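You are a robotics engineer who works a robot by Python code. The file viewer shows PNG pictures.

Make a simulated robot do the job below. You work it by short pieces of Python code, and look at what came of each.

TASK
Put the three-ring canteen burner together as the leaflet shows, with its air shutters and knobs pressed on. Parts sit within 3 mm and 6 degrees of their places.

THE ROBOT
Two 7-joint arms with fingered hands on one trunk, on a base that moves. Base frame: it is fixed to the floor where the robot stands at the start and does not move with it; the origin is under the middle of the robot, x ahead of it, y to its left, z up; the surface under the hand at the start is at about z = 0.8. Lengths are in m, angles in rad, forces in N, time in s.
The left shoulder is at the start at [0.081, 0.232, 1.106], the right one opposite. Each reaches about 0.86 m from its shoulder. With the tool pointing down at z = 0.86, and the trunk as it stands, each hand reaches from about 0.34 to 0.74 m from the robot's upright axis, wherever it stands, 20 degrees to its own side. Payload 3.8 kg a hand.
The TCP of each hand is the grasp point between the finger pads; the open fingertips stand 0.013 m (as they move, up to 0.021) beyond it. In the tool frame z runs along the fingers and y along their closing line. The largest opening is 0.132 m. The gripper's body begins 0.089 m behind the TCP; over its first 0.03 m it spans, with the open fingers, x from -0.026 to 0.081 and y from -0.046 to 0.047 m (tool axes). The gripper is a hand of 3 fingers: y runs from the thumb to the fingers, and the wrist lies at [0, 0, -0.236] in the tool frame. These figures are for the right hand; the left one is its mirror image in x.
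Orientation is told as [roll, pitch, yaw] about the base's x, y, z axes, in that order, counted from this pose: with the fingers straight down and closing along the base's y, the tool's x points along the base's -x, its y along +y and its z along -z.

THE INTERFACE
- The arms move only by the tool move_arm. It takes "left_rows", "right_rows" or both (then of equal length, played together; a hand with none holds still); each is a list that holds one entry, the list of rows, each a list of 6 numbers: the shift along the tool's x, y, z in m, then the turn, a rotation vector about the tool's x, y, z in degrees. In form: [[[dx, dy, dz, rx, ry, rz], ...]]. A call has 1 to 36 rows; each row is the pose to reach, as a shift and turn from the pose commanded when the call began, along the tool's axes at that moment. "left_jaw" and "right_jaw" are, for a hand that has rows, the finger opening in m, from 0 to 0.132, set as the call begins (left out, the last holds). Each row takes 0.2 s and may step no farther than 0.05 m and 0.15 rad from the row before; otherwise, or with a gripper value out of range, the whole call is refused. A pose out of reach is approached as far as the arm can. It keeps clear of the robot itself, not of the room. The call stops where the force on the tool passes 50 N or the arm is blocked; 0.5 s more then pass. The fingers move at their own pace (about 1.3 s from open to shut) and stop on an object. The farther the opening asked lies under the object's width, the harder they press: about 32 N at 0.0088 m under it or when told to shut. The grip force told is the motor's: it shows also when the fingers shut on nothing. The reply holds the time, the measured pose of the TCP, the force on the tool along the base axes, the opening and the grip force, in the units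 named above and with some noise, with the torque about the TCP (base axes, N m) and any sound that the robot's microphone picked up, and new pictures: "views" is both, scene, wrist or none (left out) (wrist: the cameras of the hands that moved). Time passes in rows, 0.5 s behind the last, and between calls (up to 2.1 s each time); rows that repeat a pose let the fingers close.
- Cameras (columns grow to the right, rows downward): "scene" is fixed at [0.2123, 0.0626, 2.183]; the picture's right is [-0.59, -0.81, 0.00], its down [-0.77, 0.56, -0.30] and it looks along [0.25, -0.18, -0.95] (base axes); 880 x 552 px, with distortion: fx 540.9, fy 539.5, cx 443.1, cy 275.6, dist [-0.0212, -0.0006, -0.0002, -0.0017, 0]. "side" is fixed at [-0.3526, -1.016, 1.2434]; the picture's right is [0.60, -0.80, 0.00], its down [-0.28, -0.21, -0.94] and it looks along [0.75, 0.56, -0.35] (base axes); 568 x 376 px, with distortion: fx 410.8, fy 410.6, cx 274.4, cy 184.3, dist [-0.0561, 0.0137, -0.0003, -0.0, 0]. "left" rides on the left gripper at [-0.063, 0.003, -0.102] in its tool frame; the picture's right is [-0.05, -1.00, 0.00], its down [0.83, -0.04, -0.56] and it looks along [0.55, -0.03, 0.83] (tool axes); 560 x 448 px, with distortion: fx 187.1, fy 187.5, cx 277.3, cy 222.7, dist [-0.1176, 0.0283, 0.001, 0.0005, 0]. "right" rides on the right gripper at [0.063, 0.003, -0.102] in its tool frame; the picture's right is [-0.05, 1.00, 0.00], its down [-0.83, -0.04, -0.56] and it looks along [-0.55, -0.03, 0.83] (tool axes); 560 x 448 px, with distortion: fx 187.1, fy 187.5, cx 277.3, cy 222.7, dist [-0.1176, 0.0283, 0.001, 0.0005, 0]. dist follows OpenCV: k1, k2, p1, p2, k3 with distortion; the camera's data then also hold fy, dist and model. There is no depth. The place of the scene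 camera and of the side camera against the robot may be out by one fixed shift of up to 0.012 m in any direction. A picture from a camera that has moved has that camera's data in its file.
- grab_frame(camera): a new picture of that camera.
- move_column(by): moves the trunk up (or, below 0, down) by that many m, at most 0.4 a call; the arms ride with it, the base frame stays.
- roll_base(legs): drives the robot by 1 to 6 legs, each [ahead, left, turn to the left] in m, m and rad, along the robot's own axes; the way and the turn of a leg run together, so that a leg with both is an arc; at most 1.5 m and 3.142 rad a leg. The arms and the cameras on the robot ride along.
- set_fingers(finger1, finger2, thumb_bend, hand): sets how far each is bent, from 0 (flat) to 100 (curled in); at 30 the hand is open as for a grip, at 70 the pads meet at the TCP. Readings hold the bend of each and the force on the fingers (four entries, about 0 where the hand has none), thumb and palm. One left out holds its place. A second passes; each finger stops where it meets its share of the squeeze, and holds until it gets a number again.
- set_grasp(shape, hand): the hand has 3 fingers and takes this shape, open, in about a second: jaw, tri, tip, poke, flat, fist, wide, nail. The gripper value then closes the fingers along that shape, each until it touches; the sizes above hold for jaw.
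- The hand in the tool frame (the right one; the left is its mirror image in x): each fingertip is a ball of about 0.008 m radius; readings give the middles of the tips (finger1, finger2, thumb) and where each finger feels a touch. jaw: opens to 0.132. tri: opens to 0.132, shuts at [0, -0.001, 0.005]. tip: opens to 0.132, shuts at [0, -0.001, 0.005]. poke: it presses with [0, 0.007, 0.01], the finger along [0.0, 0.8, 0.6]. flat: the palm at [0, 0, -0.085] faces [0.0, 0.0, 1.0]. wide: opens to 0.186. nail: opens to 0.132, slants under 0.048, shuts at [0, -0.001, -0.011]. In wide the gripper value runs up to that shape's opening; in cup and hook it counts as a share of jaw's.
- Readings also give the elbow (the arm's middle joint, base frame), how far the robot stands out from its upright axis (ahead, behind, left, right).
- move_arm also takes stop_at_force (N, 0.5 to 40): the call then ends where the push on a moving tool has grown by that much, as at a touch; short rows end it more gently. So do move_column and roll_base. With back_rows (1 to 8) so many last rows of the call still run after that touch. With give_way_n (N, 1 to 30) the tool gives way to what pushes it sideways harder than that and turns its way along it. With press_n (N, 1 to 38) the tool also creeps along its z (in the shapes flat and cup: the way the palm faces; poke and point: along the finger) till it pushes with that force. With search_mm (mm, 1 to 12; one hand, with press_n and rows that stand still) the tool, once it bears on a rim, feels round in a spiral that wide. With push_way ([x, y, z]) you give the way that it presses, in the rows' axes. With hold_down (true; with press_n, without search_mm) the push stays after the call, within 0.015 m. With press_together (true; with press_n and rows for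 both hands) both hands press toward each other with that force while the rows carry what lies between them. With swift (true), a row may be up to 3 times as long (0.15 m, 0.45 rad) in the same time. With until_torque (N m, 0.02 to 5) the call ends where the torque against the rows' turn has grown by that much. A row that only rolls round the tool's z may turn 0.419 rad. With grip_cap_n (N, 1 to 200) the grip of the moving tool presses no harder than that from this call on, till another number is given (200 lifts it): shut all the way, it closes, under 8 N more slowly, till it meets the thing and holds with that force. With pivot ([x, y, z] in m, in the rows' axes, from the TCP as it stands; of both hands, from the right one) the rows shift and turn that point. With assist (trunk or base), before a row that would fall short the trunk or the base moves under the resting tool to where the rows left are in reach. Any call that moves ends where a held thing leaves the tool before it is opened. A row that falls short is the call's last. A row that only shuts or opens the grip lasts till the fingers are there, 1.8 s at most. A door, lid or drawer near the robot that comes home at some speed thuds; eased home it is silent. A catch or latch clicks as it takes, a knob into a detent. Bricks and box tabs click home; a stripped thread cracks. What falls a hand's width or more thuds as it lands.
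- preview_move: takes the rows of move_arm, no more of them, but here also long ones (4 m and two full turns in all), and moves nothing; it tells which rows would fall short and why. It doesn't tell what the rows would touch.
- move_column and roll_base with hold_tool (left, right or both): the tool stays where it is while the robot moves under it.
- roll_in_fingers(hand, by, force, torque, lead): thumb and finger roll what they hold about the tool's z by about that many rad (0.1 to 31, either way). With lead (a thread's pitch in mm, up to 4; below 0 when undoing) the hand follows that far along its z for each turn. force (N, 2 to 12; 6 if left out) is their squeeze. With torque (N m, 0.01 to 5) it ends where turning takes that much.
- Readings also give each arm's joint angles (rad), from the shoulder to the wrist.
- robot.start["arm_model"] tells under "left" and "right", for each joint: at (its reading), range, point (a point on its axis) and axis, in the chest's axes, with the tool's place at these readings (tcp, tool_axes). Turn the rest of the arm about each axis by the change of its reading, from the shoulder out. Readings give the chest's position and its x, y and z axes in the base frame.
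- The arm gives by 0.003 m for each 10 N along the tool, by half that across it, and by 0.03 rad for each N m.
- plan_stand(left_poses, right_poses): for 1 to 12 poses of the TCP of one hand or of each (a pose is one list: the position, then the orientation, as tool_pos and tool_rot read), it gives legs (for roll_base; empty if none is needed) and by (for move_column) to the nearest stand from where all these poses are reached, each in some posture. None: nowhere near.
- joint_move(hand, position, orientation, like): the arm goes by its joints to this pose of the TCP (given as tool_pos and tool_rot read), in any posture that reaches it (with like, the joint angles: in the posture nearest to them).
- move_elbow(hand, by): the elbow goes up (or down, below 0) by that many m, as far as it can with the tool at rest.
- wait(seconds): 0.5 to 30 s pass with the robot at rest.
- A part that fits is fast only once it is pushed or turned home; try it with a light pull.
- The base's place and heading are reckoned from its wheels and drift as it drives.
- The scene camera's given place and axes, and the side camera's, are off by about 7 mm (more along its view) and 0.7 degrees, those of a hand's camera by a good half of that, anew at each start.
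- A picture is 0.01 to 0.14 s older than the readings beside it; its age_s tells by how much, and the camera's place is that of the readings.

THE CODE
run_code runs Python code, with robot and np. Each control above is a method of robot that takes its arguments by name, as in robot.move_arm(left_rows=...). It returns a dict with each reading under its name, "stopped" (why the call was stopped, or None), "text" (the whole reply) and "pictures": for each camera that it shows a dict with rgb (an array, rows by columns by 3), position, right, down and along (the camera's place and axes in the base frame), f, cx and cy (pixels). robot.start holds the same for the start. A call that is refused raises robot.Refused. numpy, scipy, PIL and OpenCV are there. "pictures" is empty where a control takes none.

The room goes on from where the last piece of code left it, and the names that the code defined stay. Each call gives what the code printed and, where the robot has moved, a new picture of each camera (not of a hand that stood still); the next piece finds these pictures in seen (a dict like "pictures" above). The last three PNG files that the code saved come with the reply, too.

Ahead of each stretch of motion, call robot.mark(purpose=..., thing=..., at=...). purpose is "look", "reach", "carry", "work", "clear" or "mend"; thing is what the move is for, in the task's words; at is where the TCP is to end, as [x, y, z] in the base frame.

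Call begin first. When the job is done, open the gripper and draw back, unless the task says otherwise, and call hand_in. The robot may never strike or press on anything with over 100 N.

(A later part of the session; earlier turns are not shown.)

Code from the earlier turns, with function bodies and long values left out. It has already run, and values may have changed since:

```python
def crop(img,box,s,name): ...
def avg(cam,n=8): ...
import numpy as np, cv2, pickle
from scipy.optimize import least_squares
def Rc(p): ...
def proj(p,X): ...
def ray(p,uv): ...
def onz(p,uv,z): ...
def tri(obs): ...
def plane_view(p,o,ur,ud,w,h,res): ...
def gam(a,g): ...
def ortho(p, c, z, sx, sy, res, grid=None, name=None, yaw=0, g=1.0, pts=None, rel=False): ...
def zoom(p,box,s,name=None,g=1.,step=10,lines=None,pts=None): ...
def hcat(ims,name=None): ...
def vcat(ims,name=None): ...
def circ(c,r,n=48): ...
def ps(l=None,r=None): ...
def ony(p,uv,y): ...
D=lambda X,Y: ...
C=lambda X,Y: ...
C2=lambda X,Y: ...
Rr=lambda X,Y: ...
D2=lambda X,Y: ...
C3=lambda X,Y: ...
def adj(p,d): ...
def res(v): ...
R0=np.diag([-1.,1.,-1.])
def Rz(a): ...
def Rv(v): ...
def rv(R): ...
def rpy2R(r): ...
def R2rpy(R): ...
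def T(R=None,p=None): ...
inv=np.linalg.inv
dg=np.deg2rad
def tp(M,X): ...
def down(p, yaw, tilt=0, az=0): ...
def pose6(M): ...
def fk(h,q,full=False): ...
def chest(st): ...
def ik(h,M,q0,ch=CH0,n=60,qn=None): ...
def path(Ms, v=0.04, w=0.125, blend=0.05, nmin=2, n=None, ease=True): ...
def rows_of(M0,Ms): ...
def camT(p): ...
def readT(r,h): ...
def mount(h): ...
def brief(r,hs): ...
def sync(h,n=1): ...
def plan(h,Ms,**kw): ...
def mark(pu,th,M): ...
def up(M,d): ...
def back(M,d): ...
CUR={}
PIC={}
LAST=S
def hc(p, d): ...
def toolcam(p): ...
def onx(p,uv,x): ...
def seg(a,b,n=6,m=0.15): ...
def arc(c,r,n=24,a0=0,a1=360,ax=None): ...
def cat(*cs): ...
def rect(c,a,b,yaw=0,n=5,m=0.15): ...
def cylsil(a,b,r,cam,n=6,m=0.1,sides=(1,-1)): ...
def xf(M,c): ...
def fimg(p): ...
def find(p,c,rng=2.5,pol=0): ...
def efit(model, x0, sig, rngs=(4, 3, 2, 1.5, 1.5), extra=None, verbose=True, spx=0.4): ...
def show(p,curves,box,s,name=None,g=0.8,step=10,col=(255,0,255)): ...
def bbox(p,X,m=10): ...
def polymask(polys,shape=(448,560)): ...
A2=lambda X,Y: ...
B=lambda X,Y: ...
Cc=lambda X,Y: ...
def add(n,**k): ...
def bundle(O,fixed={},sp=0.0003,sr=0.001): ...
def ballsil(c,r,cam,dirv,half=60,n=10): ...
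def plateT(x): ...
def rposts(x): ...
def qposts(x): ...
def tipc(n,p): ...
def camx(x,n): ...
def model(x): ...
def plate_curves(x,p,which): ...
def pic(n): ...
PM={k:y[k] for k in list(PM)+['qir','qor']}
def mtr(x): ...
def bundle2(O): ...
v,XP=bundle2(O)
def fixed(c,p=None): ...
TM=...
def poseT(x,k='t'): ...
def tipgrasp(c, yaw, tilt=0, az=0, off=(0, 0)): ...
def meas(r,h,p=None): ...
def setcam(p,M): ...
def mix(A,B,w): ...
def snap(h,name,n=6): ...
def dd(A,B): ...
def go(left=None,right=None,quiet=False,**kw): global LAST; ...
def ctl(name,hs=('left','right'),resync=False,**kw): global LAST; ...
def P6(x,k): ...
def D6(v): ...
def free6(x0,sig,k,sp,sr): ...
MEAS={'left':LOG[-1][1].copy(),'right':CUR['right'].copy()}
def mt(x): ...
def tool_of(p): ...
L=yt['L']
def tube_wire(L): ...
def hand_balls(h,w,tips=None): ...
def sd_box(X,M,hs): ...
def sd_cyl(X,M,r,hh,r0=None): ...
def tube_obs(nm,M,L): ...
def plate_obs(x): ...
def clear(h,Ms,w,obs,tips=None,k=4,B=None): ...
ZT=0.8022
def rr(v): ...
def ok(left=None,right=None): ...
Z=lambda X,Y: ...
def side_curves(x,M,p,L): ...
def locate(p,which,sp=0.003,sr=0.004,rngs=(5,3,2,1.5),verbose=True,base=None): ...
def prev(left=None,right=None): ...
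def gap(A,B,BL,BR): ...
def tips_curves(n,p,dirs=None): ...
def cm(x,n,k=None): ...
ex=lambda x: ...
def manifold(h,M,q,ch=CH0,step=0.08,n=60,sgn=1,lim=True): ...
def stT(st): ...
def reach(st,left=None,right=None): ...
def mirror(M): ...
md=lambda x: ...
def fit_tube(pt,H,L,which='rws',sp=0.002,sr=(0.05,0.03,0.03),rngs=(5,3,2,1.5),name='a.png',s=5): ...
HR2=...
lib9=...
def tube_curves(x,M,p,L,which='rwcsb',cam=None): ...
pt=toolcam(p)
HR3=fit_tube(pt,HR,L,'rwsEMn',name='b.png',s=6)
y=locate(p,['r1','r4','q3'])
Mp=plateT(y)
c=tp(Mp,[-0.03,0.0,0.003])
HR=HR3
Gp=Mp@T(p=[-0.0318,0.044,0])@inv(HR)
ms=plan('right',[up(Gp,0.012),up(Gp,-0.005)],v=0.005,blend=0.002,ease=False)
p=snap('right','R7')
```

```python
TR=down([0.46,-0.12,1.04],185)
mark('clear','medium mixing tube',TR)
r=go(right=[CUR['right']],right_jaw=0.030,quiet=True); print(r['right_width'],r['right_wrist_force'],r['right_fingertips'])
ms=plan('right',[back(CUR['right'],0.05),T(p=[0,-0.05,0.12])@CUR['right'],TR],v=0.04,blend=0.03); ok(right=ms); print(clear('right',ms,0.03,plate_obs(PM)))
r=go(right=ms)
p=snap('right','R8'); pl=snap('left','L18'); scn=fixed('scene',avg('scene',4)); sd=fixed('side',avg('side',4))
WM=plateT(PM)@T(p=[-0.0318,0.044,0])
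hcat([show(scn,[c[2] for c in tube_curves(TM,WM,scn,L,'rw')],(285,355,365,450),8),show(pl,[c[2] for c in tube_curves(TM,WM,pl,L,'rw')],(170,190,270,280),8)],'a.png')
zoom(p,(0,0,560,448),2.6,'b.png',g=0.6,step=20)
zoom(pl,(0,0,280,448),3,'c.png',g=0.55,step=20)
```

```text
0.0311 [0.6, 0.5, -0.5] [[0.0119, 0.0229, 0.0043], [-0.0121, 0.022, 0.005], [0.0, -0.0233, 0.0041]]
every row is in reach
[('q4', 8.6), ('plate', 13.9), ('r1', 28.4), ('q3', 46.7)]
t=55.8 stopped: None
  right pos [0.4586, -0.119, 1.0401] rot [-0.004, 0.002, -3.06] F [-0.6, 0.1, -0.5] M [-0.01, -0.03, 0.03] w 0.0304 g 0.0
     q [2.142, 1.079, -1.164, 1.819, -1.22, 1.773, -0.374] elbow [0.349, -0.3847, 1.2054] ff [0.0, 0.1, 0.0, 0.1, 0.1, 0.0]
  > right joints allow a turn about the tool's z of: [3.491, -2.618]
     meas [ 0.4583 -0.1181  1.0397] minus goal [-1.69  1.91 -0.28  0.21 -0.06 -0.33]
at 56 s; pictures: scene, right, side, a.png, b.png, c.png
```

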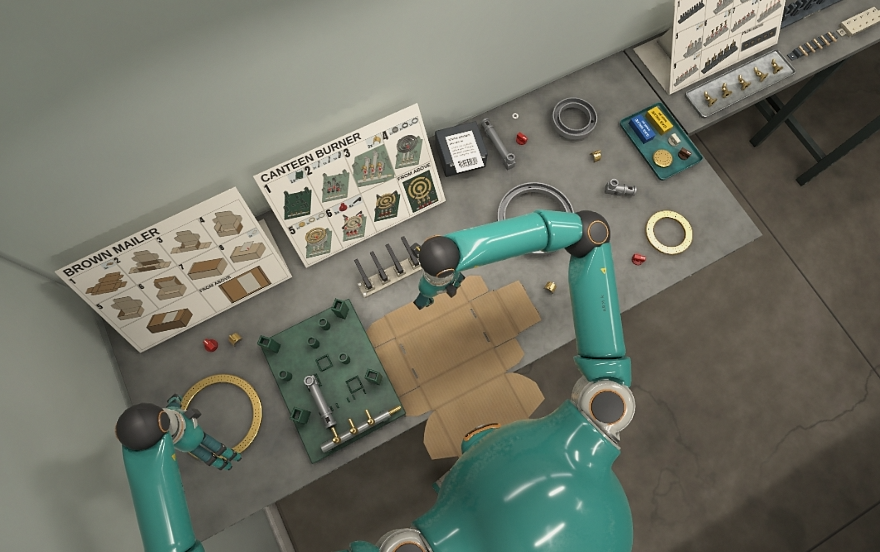

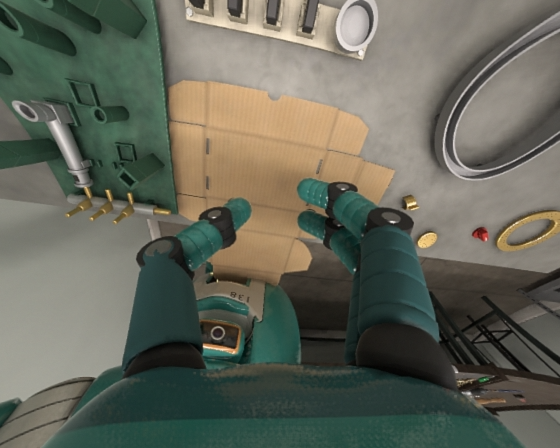

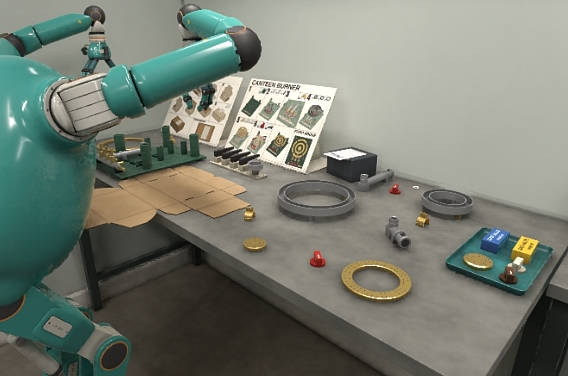

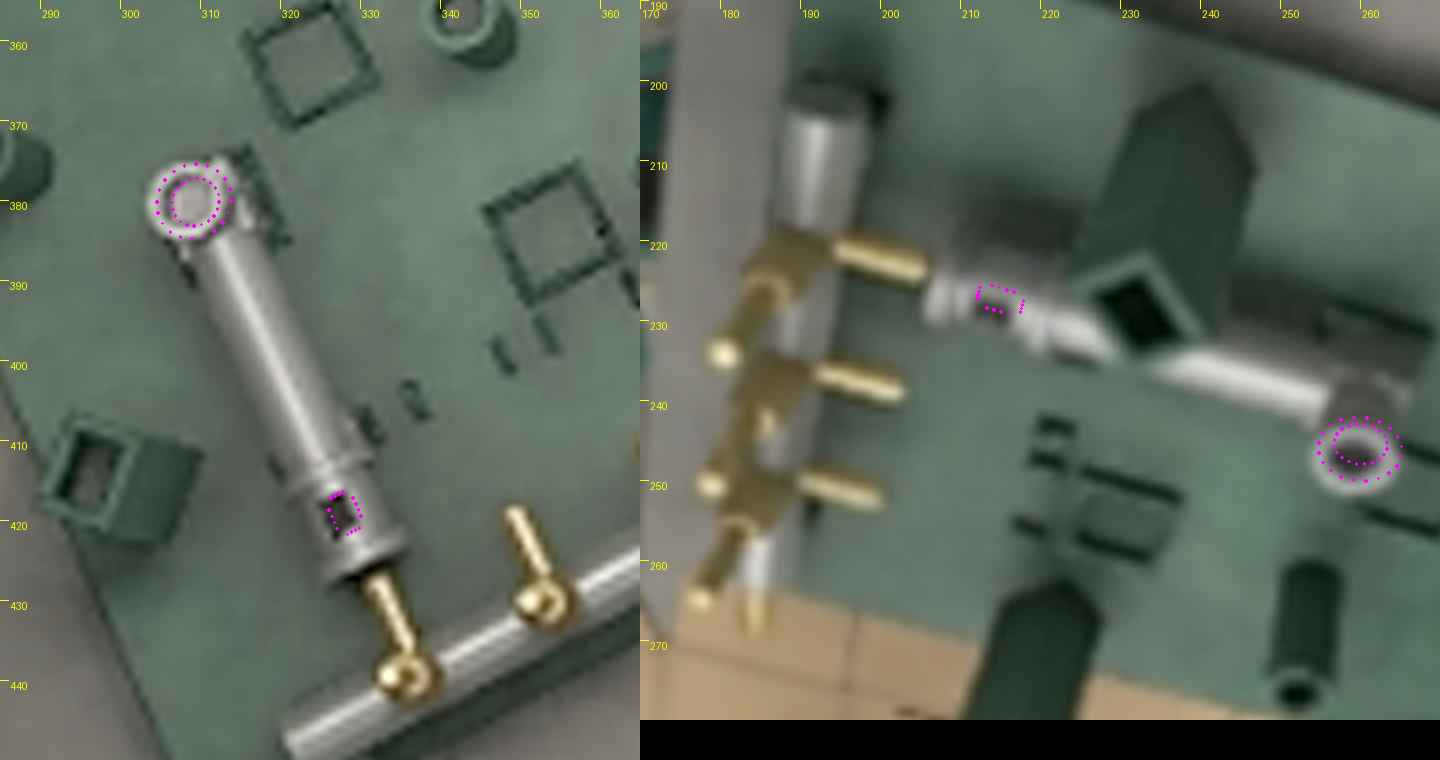

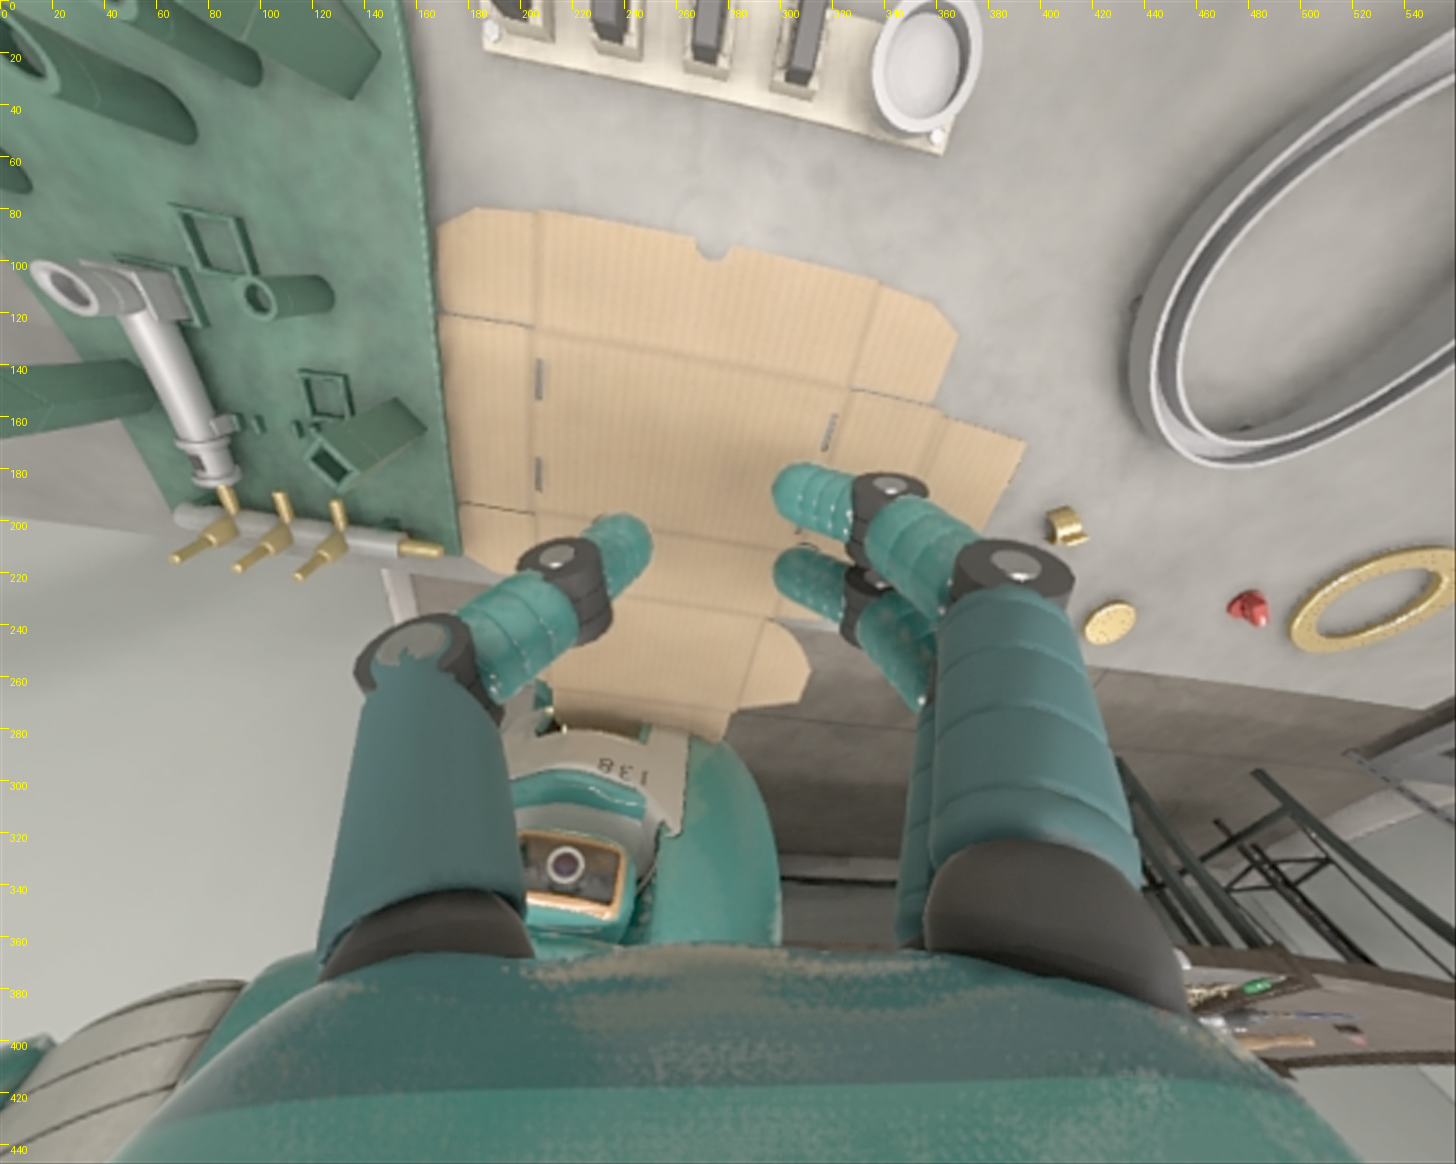

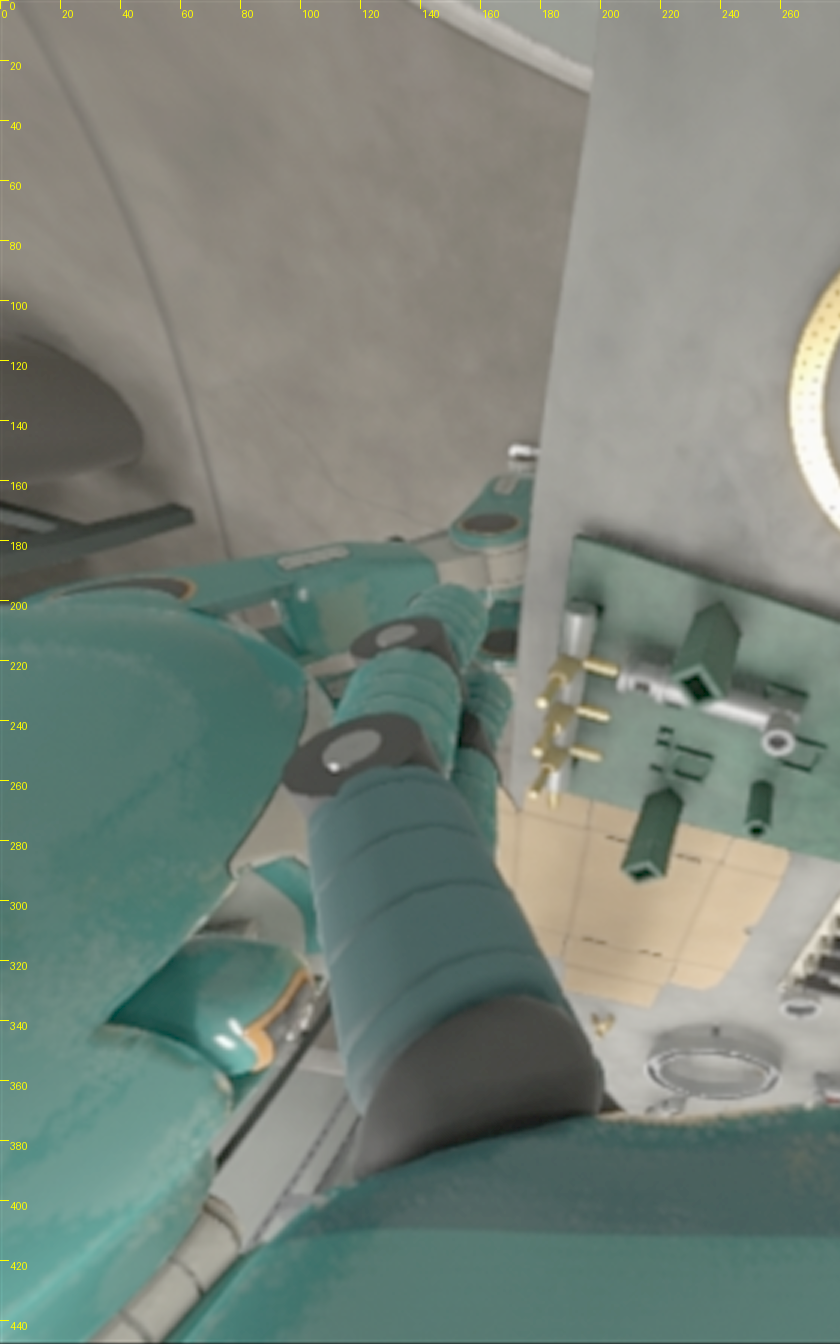

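```python
print('left leg foot',onz(sd,np.array([(97,308),(198,265)]),0))
print('corners',onz(scn,np.array([(762,237),(185,549),(627,52)]),ZT))
print('feet',onz(pic('right0'),np.array([(346,8),(340,48),(360,50),(378,55),(396,57)]),0.03))
ortho(scn,(0.62,-0.66),ZT+0.02,0.56,0.56,0.0004,0.02,'a.png',g=0.9)
# box corners
r0=pic('right0')
for nm,a,b,c in [('near right top',C3(135,380),Rr(868,895),D2(603,150)),('far right top',C3(80,207),Rr(827,978),D2(735,124))]:
    print(nm,tri([(fixed('scene'),a),(r0,b),(fixed('side'),c)]))
print(onz(fixed('side'),np.array([D2(607,262),D2(487,214),D2(730,225)]),ZT))
```

```text
left leg foot [[0.4253 0.6361 0.    ]
 [0.9916 0.5323 0.    ]]
corners [[ 0.112  -0.975   0.8022]
 [ 0.3638  0.6737  0.8022]
 [ 0.7903 -1.0867  0.8022]]
feet [[-0.092  -0.1425  0.03  ]
 [ 0.0554 -0.154   0.03  ]
 [ 0.065  -0.0483  0.03  ]
 [ 0.0868  0.0514  0.03  ]
 [ 0.0959  0.1509  0.03  ]]
near right top (array([ 0.7318, -0.4848,  0.8729]), [array([ 0.8 , -0.53]), array([1.43, 0.12]), array([0.36, 0.61])])
far right top (array([ 0.8351, -0.5244,  0.8729]), [array([0.18, 0.01]), array([0.24, 0.32]), array([0.01, 0.29])])
[[ 0.7359 -0.4893  0.8022]
 [ 0.7713 -0.3841  0.8022]
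 [ 0.8468 -0.5224  0.8022]]
at 56 s; pictures: a.png
```

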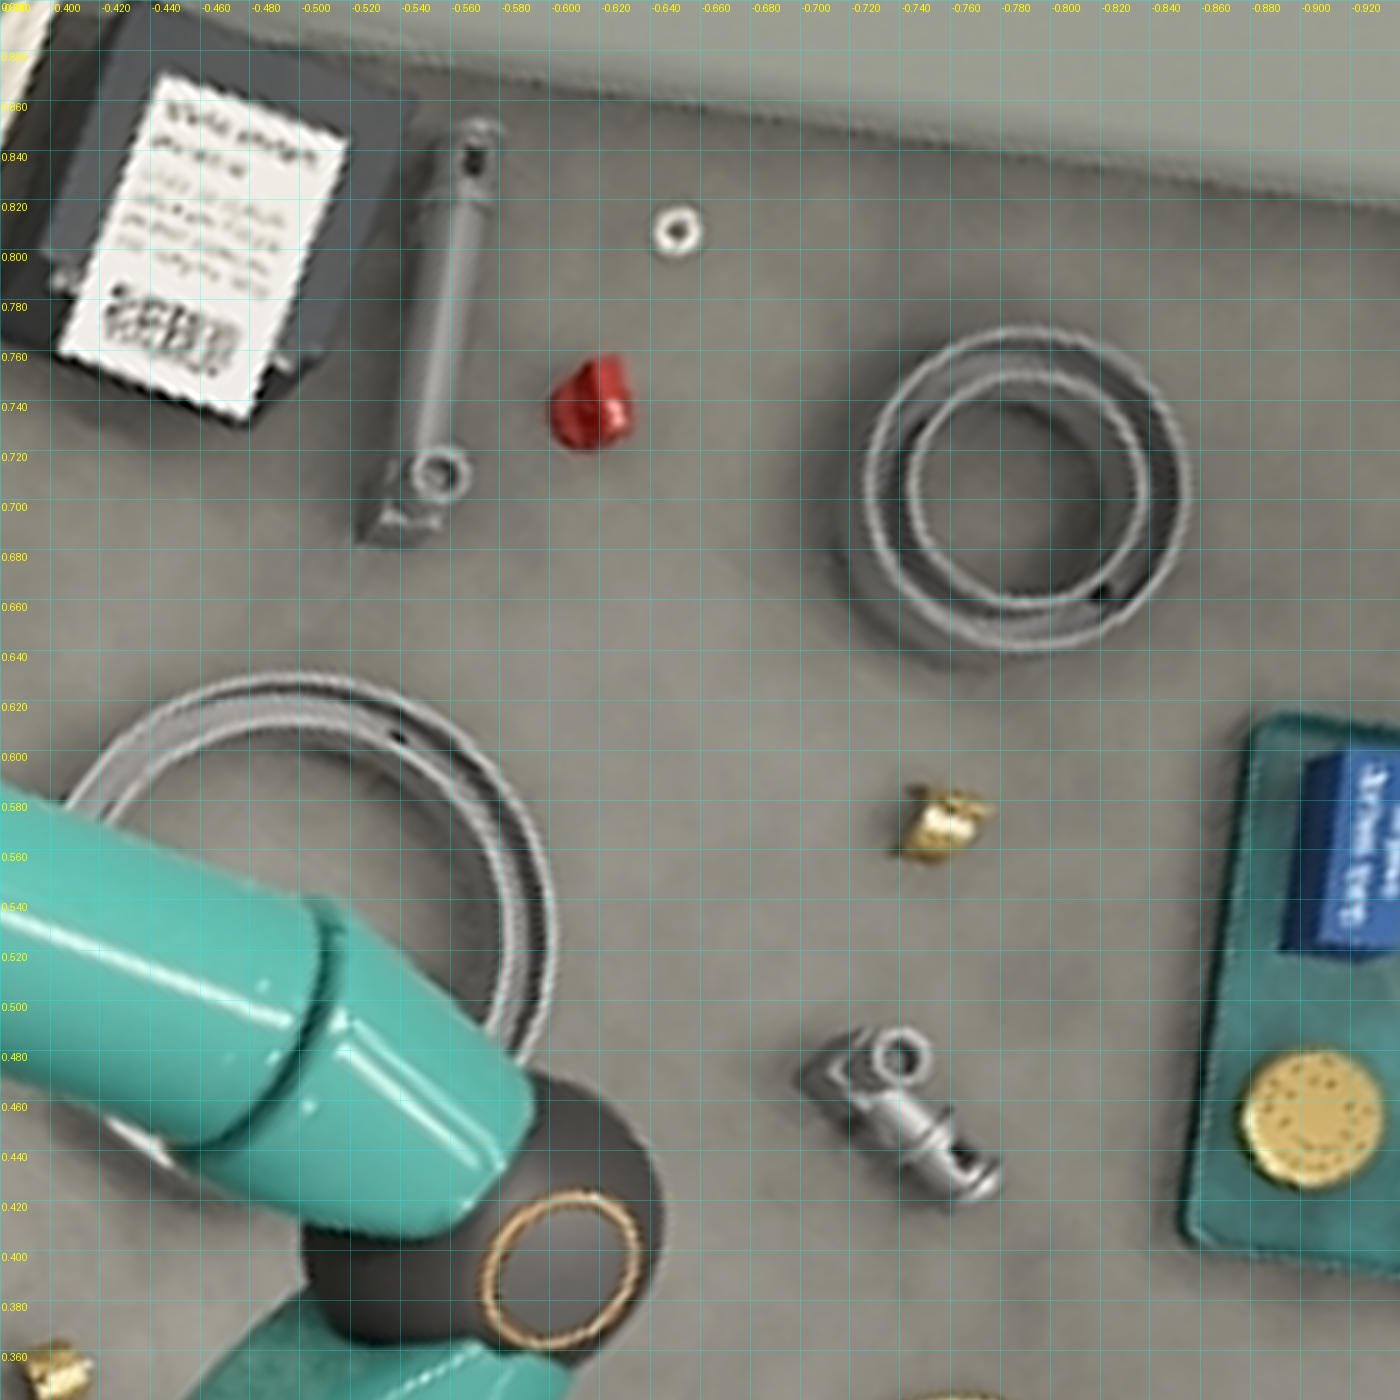

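```python
LL=0.1498; LS=0.0668; LM=0.118
def boxobs(nm,a,b,depth,h):
    a=np.array(a);b=np.array(b); u=(b-a)/np.linalg.norm(b-a); n=np.array([-u[1],u[0]]); c=(a+b)/2+n*depth/2
    return [(nm,sd_box,T(Rz(np.arctan2(u[1],u[0])),[*c,ZT+h/2]),(np.array([np.linalg.norm(b-a)/2,depth/2,h/2]),))]
BOX=boxobs('box',(0.734,-0.487),(0.840,-0.5235),0.11,0.071)
KN2=[('knob',sd_cyl,T(p=[0.731,-0.610,ZT+0.015]),(0.017,0.015))]
WALL=[('wall',sd_box,T(Rz(dg(-8.6)),[0.868+0.05,-0.6,1.2]),(np.array([0.05,2,1]),))]
WL0=T(Rz(dg(171)),[0.7016,-0.5444,ZT]); WLp=plateT(PM)
def grasp_tube(d,flip,roll,pitch,dz=0):
    # roll>0: wrist toward -y of the tube; pitch>0: wrist toward the block
    M=T(Rv([dg(roll),0,0])@Rv([0,dg(pitch),0])@Rz(np.pi if flip else 0)@R0); M[:3,3]=np.array([-d,0,0.0196+dz])-M[:3,:3]@[0,0,0.0045]; return M
MED=tube_obs('med',WM,LM)
for flip in (1,0):
  for d in (0.056,0.062,0.068):
    for roll in (0,-5,-10):
        g=grasp_tube(d,flip,roll,10,0.002)
        print(flip,d,roll,'pick',clear('left',WL0@g,0.027,BOX+KN2+WALL,k=2),'place',clear('left',WLp@g,0.016,MED+plate_obs(PM),k=2),clear('left',WLp@g,0.025,MED,k=1))
```

```text
1 0.056 0 pick [('box', -4.1), ('knob', 7.2)] place [('medris', -0.9), ('r1', 2.6)] [('medris', -1.6)]
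1 0.056 -5 pick [('box', 1.6), ('knob', 4.5)] place [('medris', -2.8), ('medtube', 1.7)] [('medris', -3.5)]
1 0.056 -10 pick [('knob', 1.1), ('box', 6.5)] place [('medris', -4.5), ('medtube', -0.6)] [('medris', -4.2)]
1 0.062 0 pick [('box', -5.1), ('knob', 9.7)] place [('medtube', 3.8), ('medris', 4.3)] [('medtube', 0.7)]
1 0.062 -5 pick [('box', 0.7), ('knob', 6.8)] place [('medtube', 1.7), ('medris', 2.6)] [('medtube', -1.4)]
1 0.062 -10 pick [('knob', 3.5), ('box', 5.5)] place [('medtube', -0.6), ('medris', 1.2)] [('medtube', -3.7)]
1 0.068 0 pick [('box', -6.1), ('knob', 12.9)] place [('medtube', 3.8), ('medris', 9.8)] [('medtube', 0.7)]
1 0.068 -5 pick [('box', -0.2), ('knob', 9.8)] place [('medtube', 1.7), ('medris', 8.0)] [('medtube', -1.4)]
1 0.068 -10 pick [('box', 4.5), ('knob', 6.9)] place [('medtube', -0.6), ('medris', 7.0)] [('medtube', -3.7)]
0 0.056 0 pick [('box', -6.5), ('knob', -1.2)] place [('medris', -9.6), ('medtube', -1.5)] [('medris', -10.9)]
0 0.056 -5 pick [('knob', -3.7), ('box', -1.6)] place [('medris', -13.0), ('medtube', -4.3)] [('medris', -12.7)]
0 0.056 -10 pick [('knob', -5.0), ('box', 4.2)] place [('medris', -14.0), ('medtube', -7.0)] [('medris', -14.4)]
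0 0.062 0 pick [('box', -7.5), ('knob', -0.2)] place [('medris', -6.7), ('medtube', -1.5)] [('medris', -7.5)]
0 0.062 -5 pick [('box', -2.6), ('knob', -2.5)] place [('medris', -7.7), ('medtube', -4.3)] [('medris', -8.4)]
0 0.062 -10 pick [('knob', -4.5), ('box', 3.2)] place [('medris', -9.8), ('medtube', -7.0)] [('medris', -9.4)]
0 0.068 0 pick [('box', -8.6), ('knob', 2.0)] place [('medtube', -1.5), ('medris', -1.2)] [('medtube', -3.5)]
0 0.068 -5 pick [('box', -3.6), ('knob', 0.0)] place [('medtube', -4.3), ('medris', -2.8)] [('medtube', -6.2)]
0 0.068 -10 pick [('knob', -2.8), ('box', 2.3)] place [('medtube', -7.0), ('medris', -3.9)] [('medtube', -9.4)]
at 56 s; pictures: none, as the robot has not moved
```

```python
WSp=plateT(PM)@T(p=[-0.083,-0.044,0]); LONG=tube_obs('long',WLp,LL)
for roll in (0,4,8):
  for pitch in (-8,-12,-16):
    g=grasp_tube(0.0515,1,roll,pitch,0.001)
    print(roll,pitch,clear('right',WSp@g,0.022,LONG+plate_obs(PM),k=3),clear('right',WSp@g,0.031,LONG+plate_obs(PM),k=3))
print('floor things',onz(pic('L18'),np.array([(63,172),(47,150),(0,184)]),0))
WS0=T(Rz(dg(45)),[0.4724,-0.724,ZT])
stB=(0,-0.6,-20)
GLp=WL0@grasp_tube(0.064,1,-6,10,0.002); GRp=WS0@grasp_tube(0.0515,1,4,-12,0.001)
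for h,G_,q in [('left',GLp,r['left_joint angles']),('right',GRp,r['right_joint angles'])]:
    st0=stT(stB)@CUR[h]
    for M in path([st0,back(G_,0.1),G_]): q,e,el=ik(h,M,q,chest(stB))
    print(h,np.round(pose6(G_),2),q.round(2),round(e,4),el.round(2))
```

```text
0 -8 [('longtube', 1.2), ('longcol', 2.2), ('q3', 5.1)] [('longtube', -2.1), ('longcol', 0.4), ('q3', 4.6)]
0 -12 [('longtube', 1.1), ('longcol', 1.5), ('q3', 8.4)] [('longtube', -2.2), ('longcol', -0.4), ('q3', 7.8)]
0 -16 [('longcol', 0.7), ('longtube', 1.0), ('plate', 8.6)] [('longtube', -2.2), ('longcol', -1.2), ('plate', 8.7)]
4 -8 [('longtube', 2.7), ('longcol', 3.6), ('q3', 4.0)] [('longtube', -0.7), ('longcol', 1.6), ('q3', 3.8)]
4 -12 [('longtube', 2.6), ('longcol', 3.0), ('q3', 7.4)] [('longtube', -0.7), ('longcol', 1.0), ('q3', 6.8)]
4 -16 [('longcol', 2.5), ('longtube', 2.6), ('plate', 7.3)] [('longtube', -0.8), ('longcol', 0.3), ('plate', 7.1)]
8 -8 [('q3', 3.6), ('longtube', 4.1), ('longcol', 4.9)] [('longtube', 0.5), ('longcol', 2.7), ('q3', 3.3)]
8 -12 [('longtube', 4.0), ('longcol', 4.5), ('q3', 6.6)] [('longtube', 0.4), ('longcol', 2.2), ('q3', 6.0)]
8 -16 [('longtube', 3.9), ('longcol', 4.0), ('plate', 6.0)] [('longtube', 0.4), ('longcol', 1.8), ('plate', 5.5)]
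floor things [[-0.9117 -0.1773  0.    ]
 [-0.9479 -0.0367  0.    ]
 [-1.3768 -0.3754  0.    ]]
left [ 0.76 -0.55  0.83  0.11 -0.17 -0.18] [ 1.82  0.89 -1.33  0.9  -1.71  1.4  -0.96] 0.0 [ 0.48 -0.39  1.08]
right [ 0.44 -0.76  0.83 -0.07  0.21 -2.37] [ 1.77  0.82 -1.25  1.86 -1.66  1.34 -1.27] 0.0 [ 0.25 -1.06  1.06]
at 56 s; pictures: none, as the robot has not moved
```

```python
mark('reach','long mixing tube',GLp)
r=ctl('roll_base',resync=True,legs=[[-0.05,-0.03,0],[0,-0.45,0],[0.05,-0.12,-0.349]])
print(r['robot x, y, heading'],r['chest position'],r['chest axes'],r['stands out'])
pl=snap('left','L19'); pr=snap('right','R9')
hcat([show(pl,[c[2] for c in tube_curves(TM,WL0,pl,LL,'rw')],(0,0,560,448),1.5),show(pr,[c[2] for c in tube_curves(TM,WS0,pr,LS,'rw')],(0,0,560,448),1.5)],'a.png')
```

```text
t=62.5 stopped: None
  left pos [0.5989, -0.3894, 1.0585] rot [-0.006, 0.001, 1.377] F [0.3, -0.2, -0.8] M [0.04, -0.02, 0.0] w 0.1518 g 0.0
     q [2.011, 1.602, -1.187, 1.496, -1.323, 1.878, 0.579] elbow [0.3794, -0.2122, 1.1936] ff [0.0, 0.0, 0.1, 0.0, 0.0, 0.1]
  right pos [0.3679, -0.8815, 1.0384] rot [-0.001, 0.001, 2.856] F [-0.5, 0.3, 0.7] M [-0.02, 0.01, 0.0] w 0.0304 g 0.1
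     q [2.142, 1.077, -1.162, 1.817, -1.222, 1.775, -0.374] elbow [0.1666, -1.092, 1.2017] ff [0.0, 0.1, 0.1, 0.0, 0.0, 0.0]
     meas left [ 0.5982 -0.3903  1.0586] minus cur [  98.19 -810.35   -1.43   -0.08   -0.33  -21.12]
     meas right [ 0.3668 -0.8803  1.0384] minus cur [ -93.16 -760.3    -1.65    0.14   -0.03  -21.27]
[-0.0244, -0.6039, -0.362] [0.0128, -0.6184, 1.0958] [[0.8501, -0.324, -0.4151], [0.3564, 0.9343, 0.0006], [0.3877, -0.1484, 0.9098]] [0.597, 0.28, 0.573, 0.453]
at 63 s; pictures: scene, right, left, side, a.png
```

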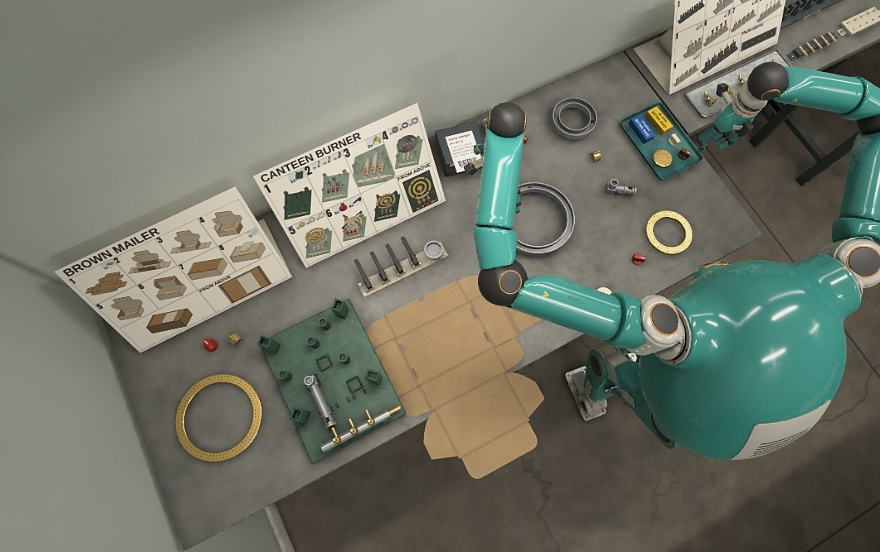

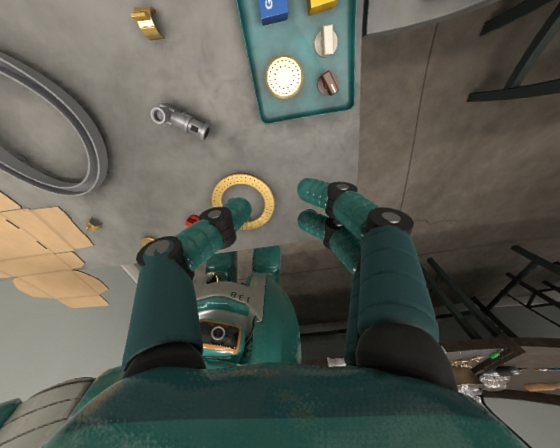

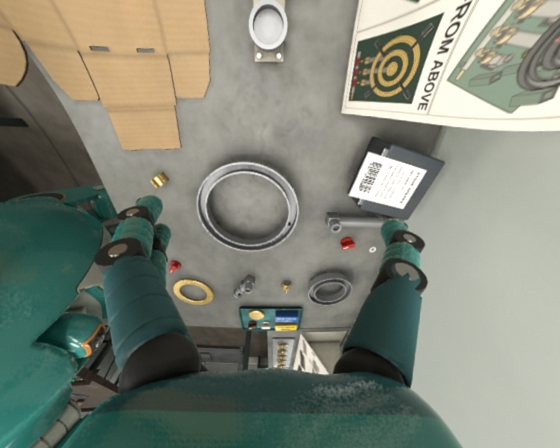

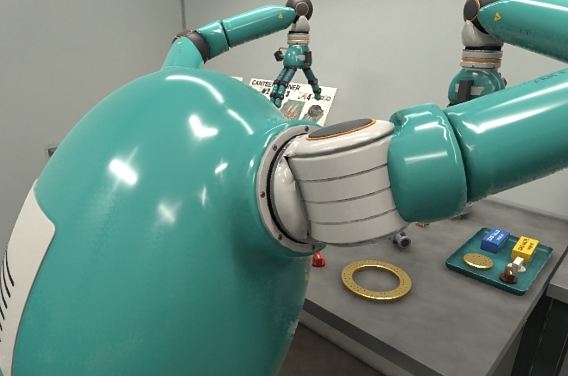

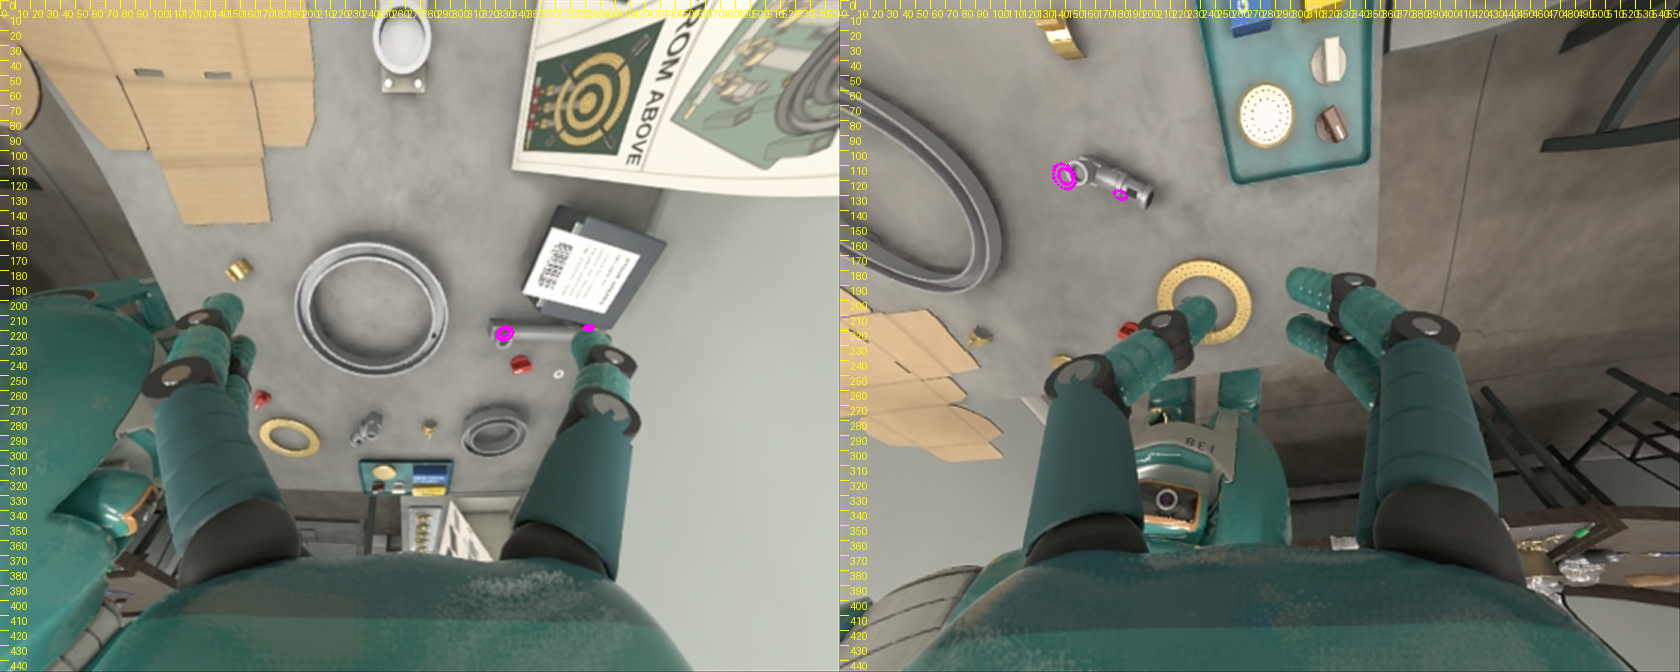

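```python
hcat([zoom(pl,(90,30,200,160),6),zoom(pl,(315,190,415,260),8)],'a.png')
zoom(pr,(140,90,220,150),10,'b.png')
im=zoom(pl,(335,0,560,135),7,step=0,g=1.0).rotate(90,expand=True); im.save('c.png')
```

```text
at 63 s; pictures: a.png, b.png, c.png
```

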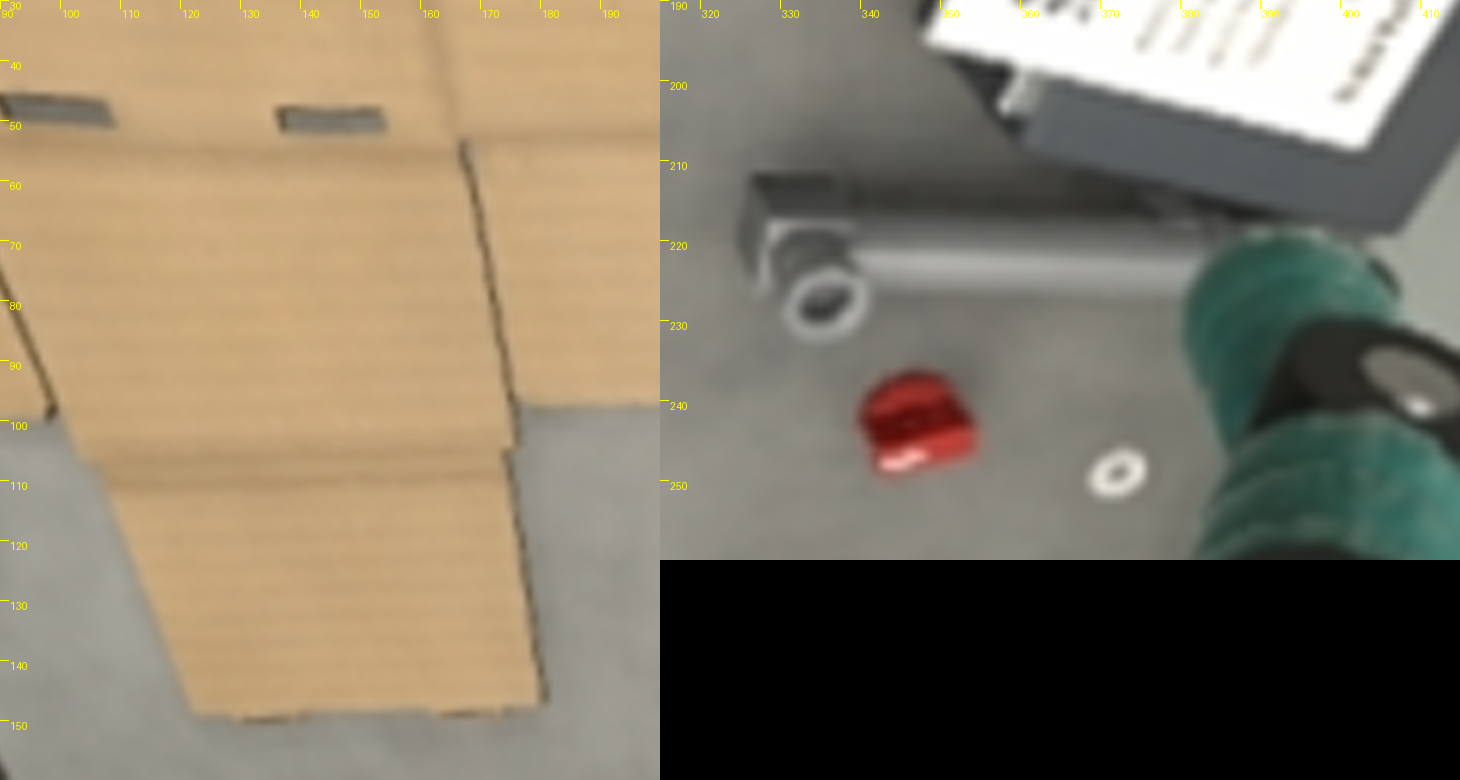

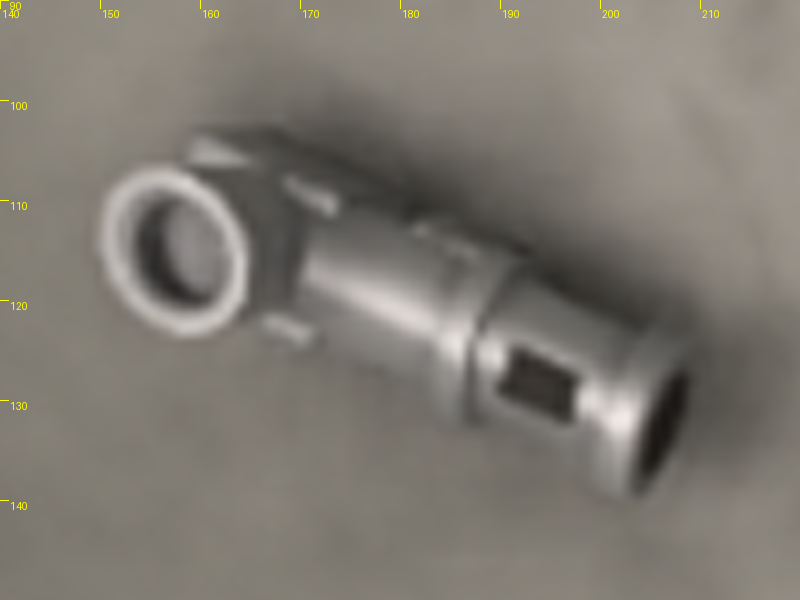

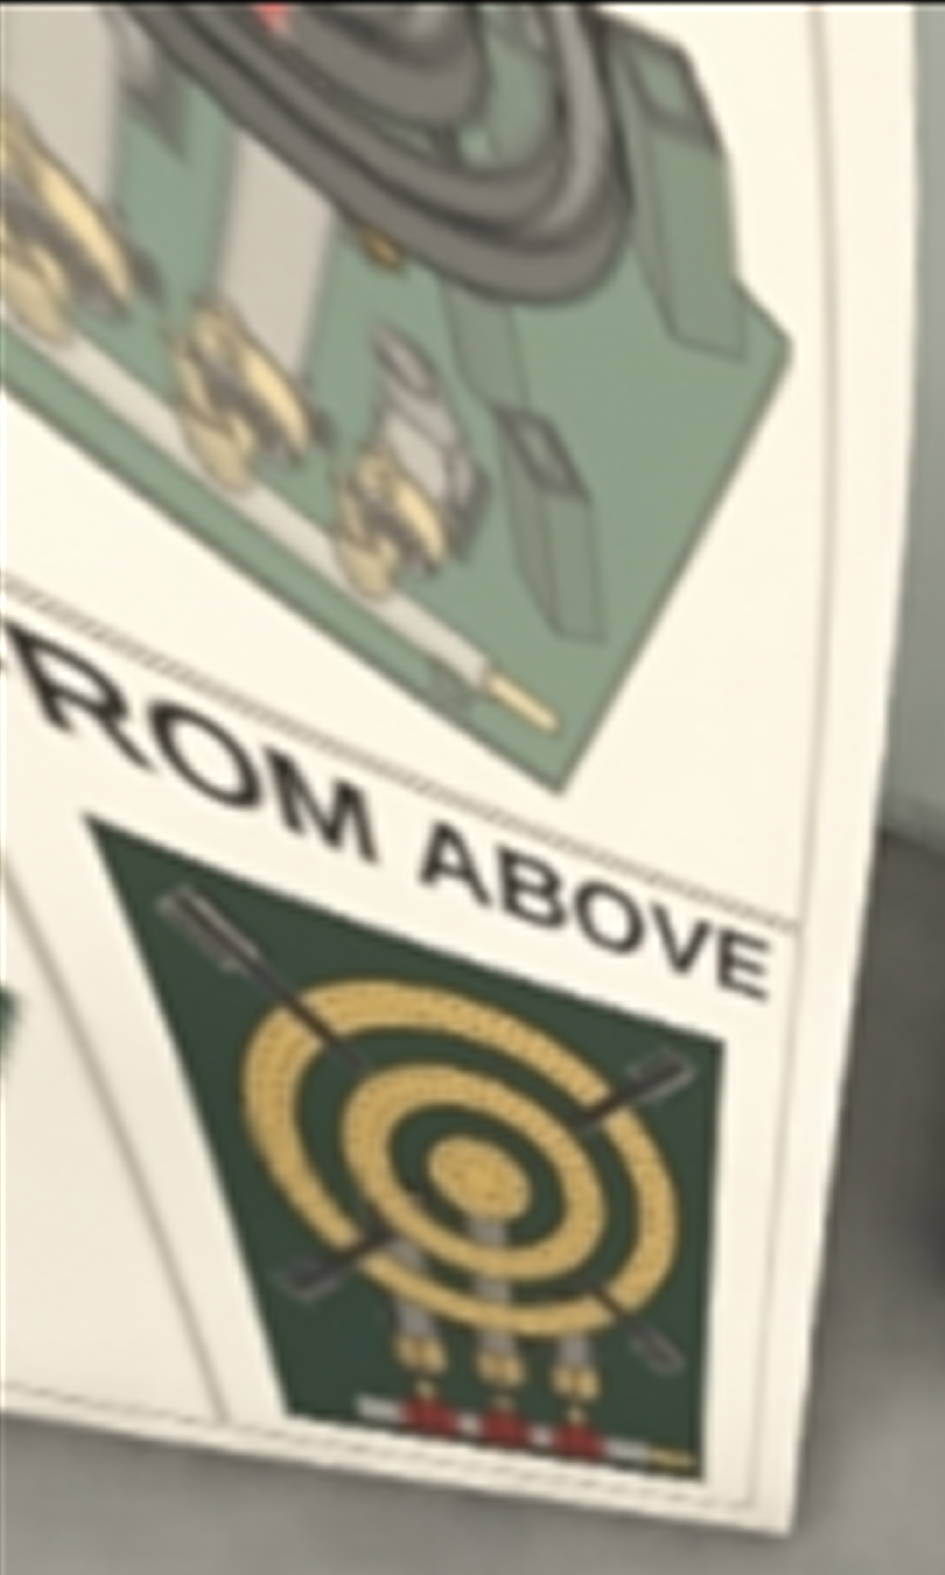

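```python
lib10=r'''
def meas(r,h,p=None):
    p=p or avg(h,1); A=camT(p)@inv(mount(h)); B=readT(r,h)
    return OD@T(Rv(0.4*rv(B[:3,:3]@A[:3,:3].T))@A[:3,:3],0.6*A[:3,3]+0.4*B[:3,3])
def mark(pu,th,M):
    X=tp(inv(OD),M[:3,3] if np.ndim(M)==2 else M); robot.mark(purpose=pu,thing=th,at=[round(float(x),4) for x in X])
def apply_od(D,names=()):
    global OD
    OD=D@OD
    for h in CUR: CUR[h]=D@CUR[h]; MEAS[h]=D@MEAS[h]
    for n in names: PIC[n]=setcam(PIC[n],D@camT(PIC[n])); PIC[n]['tool']=D@PIC[n]['tool']
    print('OD',dd(OD,np.eye(4)))
def register(ob,apply=True):
    def f(v):
        Di=inv(T(Rz(v[2]),[v[0],v[1],0])); return np.concatenate([proj(pic(n),tp(Di,X))-uv for n,X,uv in ob])
    v=least_squares(f,np.zeros(3),loss='soft_l1').x; print(v,f(v).round(1))
    if apply: apply_od(T(Rz(v[2]),[v[0],v[1],0]),{n for n,X,uv in ob})
def chestT(r=None):
    r=r or LAST; A=np.array(r['chest axes']); u,s,vt=np.linalg.svd(A); A=u@vt
    return OD@T(A.T if False else A,r['chest position'])
def stand(r=None):
    r=r or LAST; x,y,a=r['robot x, y, heading']; M=OD@T(Rz(a),[x,y,0]); return np.array([M[0,3],M[1,3],np.rad2deg(np.arctan2(M[1,0],M[0,0]))])
def sim(h,Ms,q=None,ch=None):
    q=LAST[h+'_joint angles'] if q is None else q; ch=chestT() if ch is None else ch; worst=0
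    for M in Ms: q,e,el=ik(h,M,q,ch); worst=max(worst,e)
    return q.round(2),round(worst,4),el.round(2)
'''
open('lib10.py','w').write(lib10); exec(lib10); OD=np.eye(4)
print(dd(chestT()@fk('left',r['left_joint angles']),CUR['left']))
register([('L19',XP['cA'],(180.7,147.6)),('L19',XP['cB'],(122,149)),('L19',XP['s1'],(145,50)),('L19',XP['s2'],(99.5,48.5)),('L19',XP['lt'],(335.6,227.9)),('L19',XP['wash'],(372.2,249.1)),('R9',XP['st'],(157.3,115.1))])
print(stand())
pl=pic('L19'); pr=pic('R9')
def fit_flat(p,W0,L,which='rw',rngs=(4,3,2,1.5),name=None,s=8,sz=0.0007):
    return fit_tube(p,W0,L,which,sp=(0.003,0.003,sz),sr=(0,0,0.05),rngs=rngs,name=name,s=s)
WS0=fit_flat(pr,T(Rz(dg(45)),[0.4724,-0.724,ZT]),LS,'rwc',name='a.png'); print(WS0[:3,3],np.rad2deg(rv(WS0[:3,:3])))
WL0=fit_flat(pl,WL0,LL,'rs',name='b.png'); print(WL0[:3,3],np.rad2deg(rv(WL0[:3,:3])))
print(onz(pl,np.array([(360,208.5),(407,219)]),0.873))
GLp=WL0@grasp_tube(0.064,1,-6,10,0.002); GRp=WS0@grasp_tube(0.0515,1,8,-12,0.001)
ml=plan('left',[back(GLp,0.09)]); mr=plan('right',[back(GRp,0.07)],n=len(ml)); prev(ml+[back(GLp,0.045),GLp],mr+[back(GRp,0.03),GRp])
print(sim('left',ml+[GLp]),sim('right',mr+[GRp]))
```

```text
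[-415.53  321.66  289.97   -8.91  -48.52   41.01]
[-0.0102  0.003   0.0173] [-0.1  0.4  0.7  0.4  0.4  0.1 -0.3  0.1  0.7 -0.3 -0.1 -0.2 -0.3  1.1]
OD [-10.16   3.02   0.     0.     0.     0.99]
[ -0.0241  -0.6012 -19.7489]
t0=-0.0005(0.0003) t1=-0.0016(0.0003) t2=-0.0002(0.0006) t5=-0.0043(0.0083)
  n 84 median px 0.19 in 0.7px 0.99
[ 0.4732 -0.7255  0.802 ] [ 0.      0.     44.7561]
t0=0.0020(0.0005) t1=-0.0002(0.0007) t2=-0.0001(0.0007) t5=0.0002(0.0071)
  n 68 median px 0.27 in 0.7px 0.85
[ 0.6997 -0.5439  0.8021] [  0.       0.     171.0089]
[[ 0.7357 -0.4871  0.873 ]
 [ 0.8353 -0.5229  0.873 ]]
every row is in reach
(array([ 1.19, -0.38, -1.67,  0.06, -1.44,  1.26, -1.44]), np.float64(0.1488), array([ 0.28, -0.43,  1.07])) (array([ 0.94,  1.41, -1.78,  2.27, -1.7 ,  0.7 , -0.99]), np.float64(0.0001), array([ 0.34, -1.05,  1.23]))
at 63 s; pictures: scene, side, a.png, b.png
```

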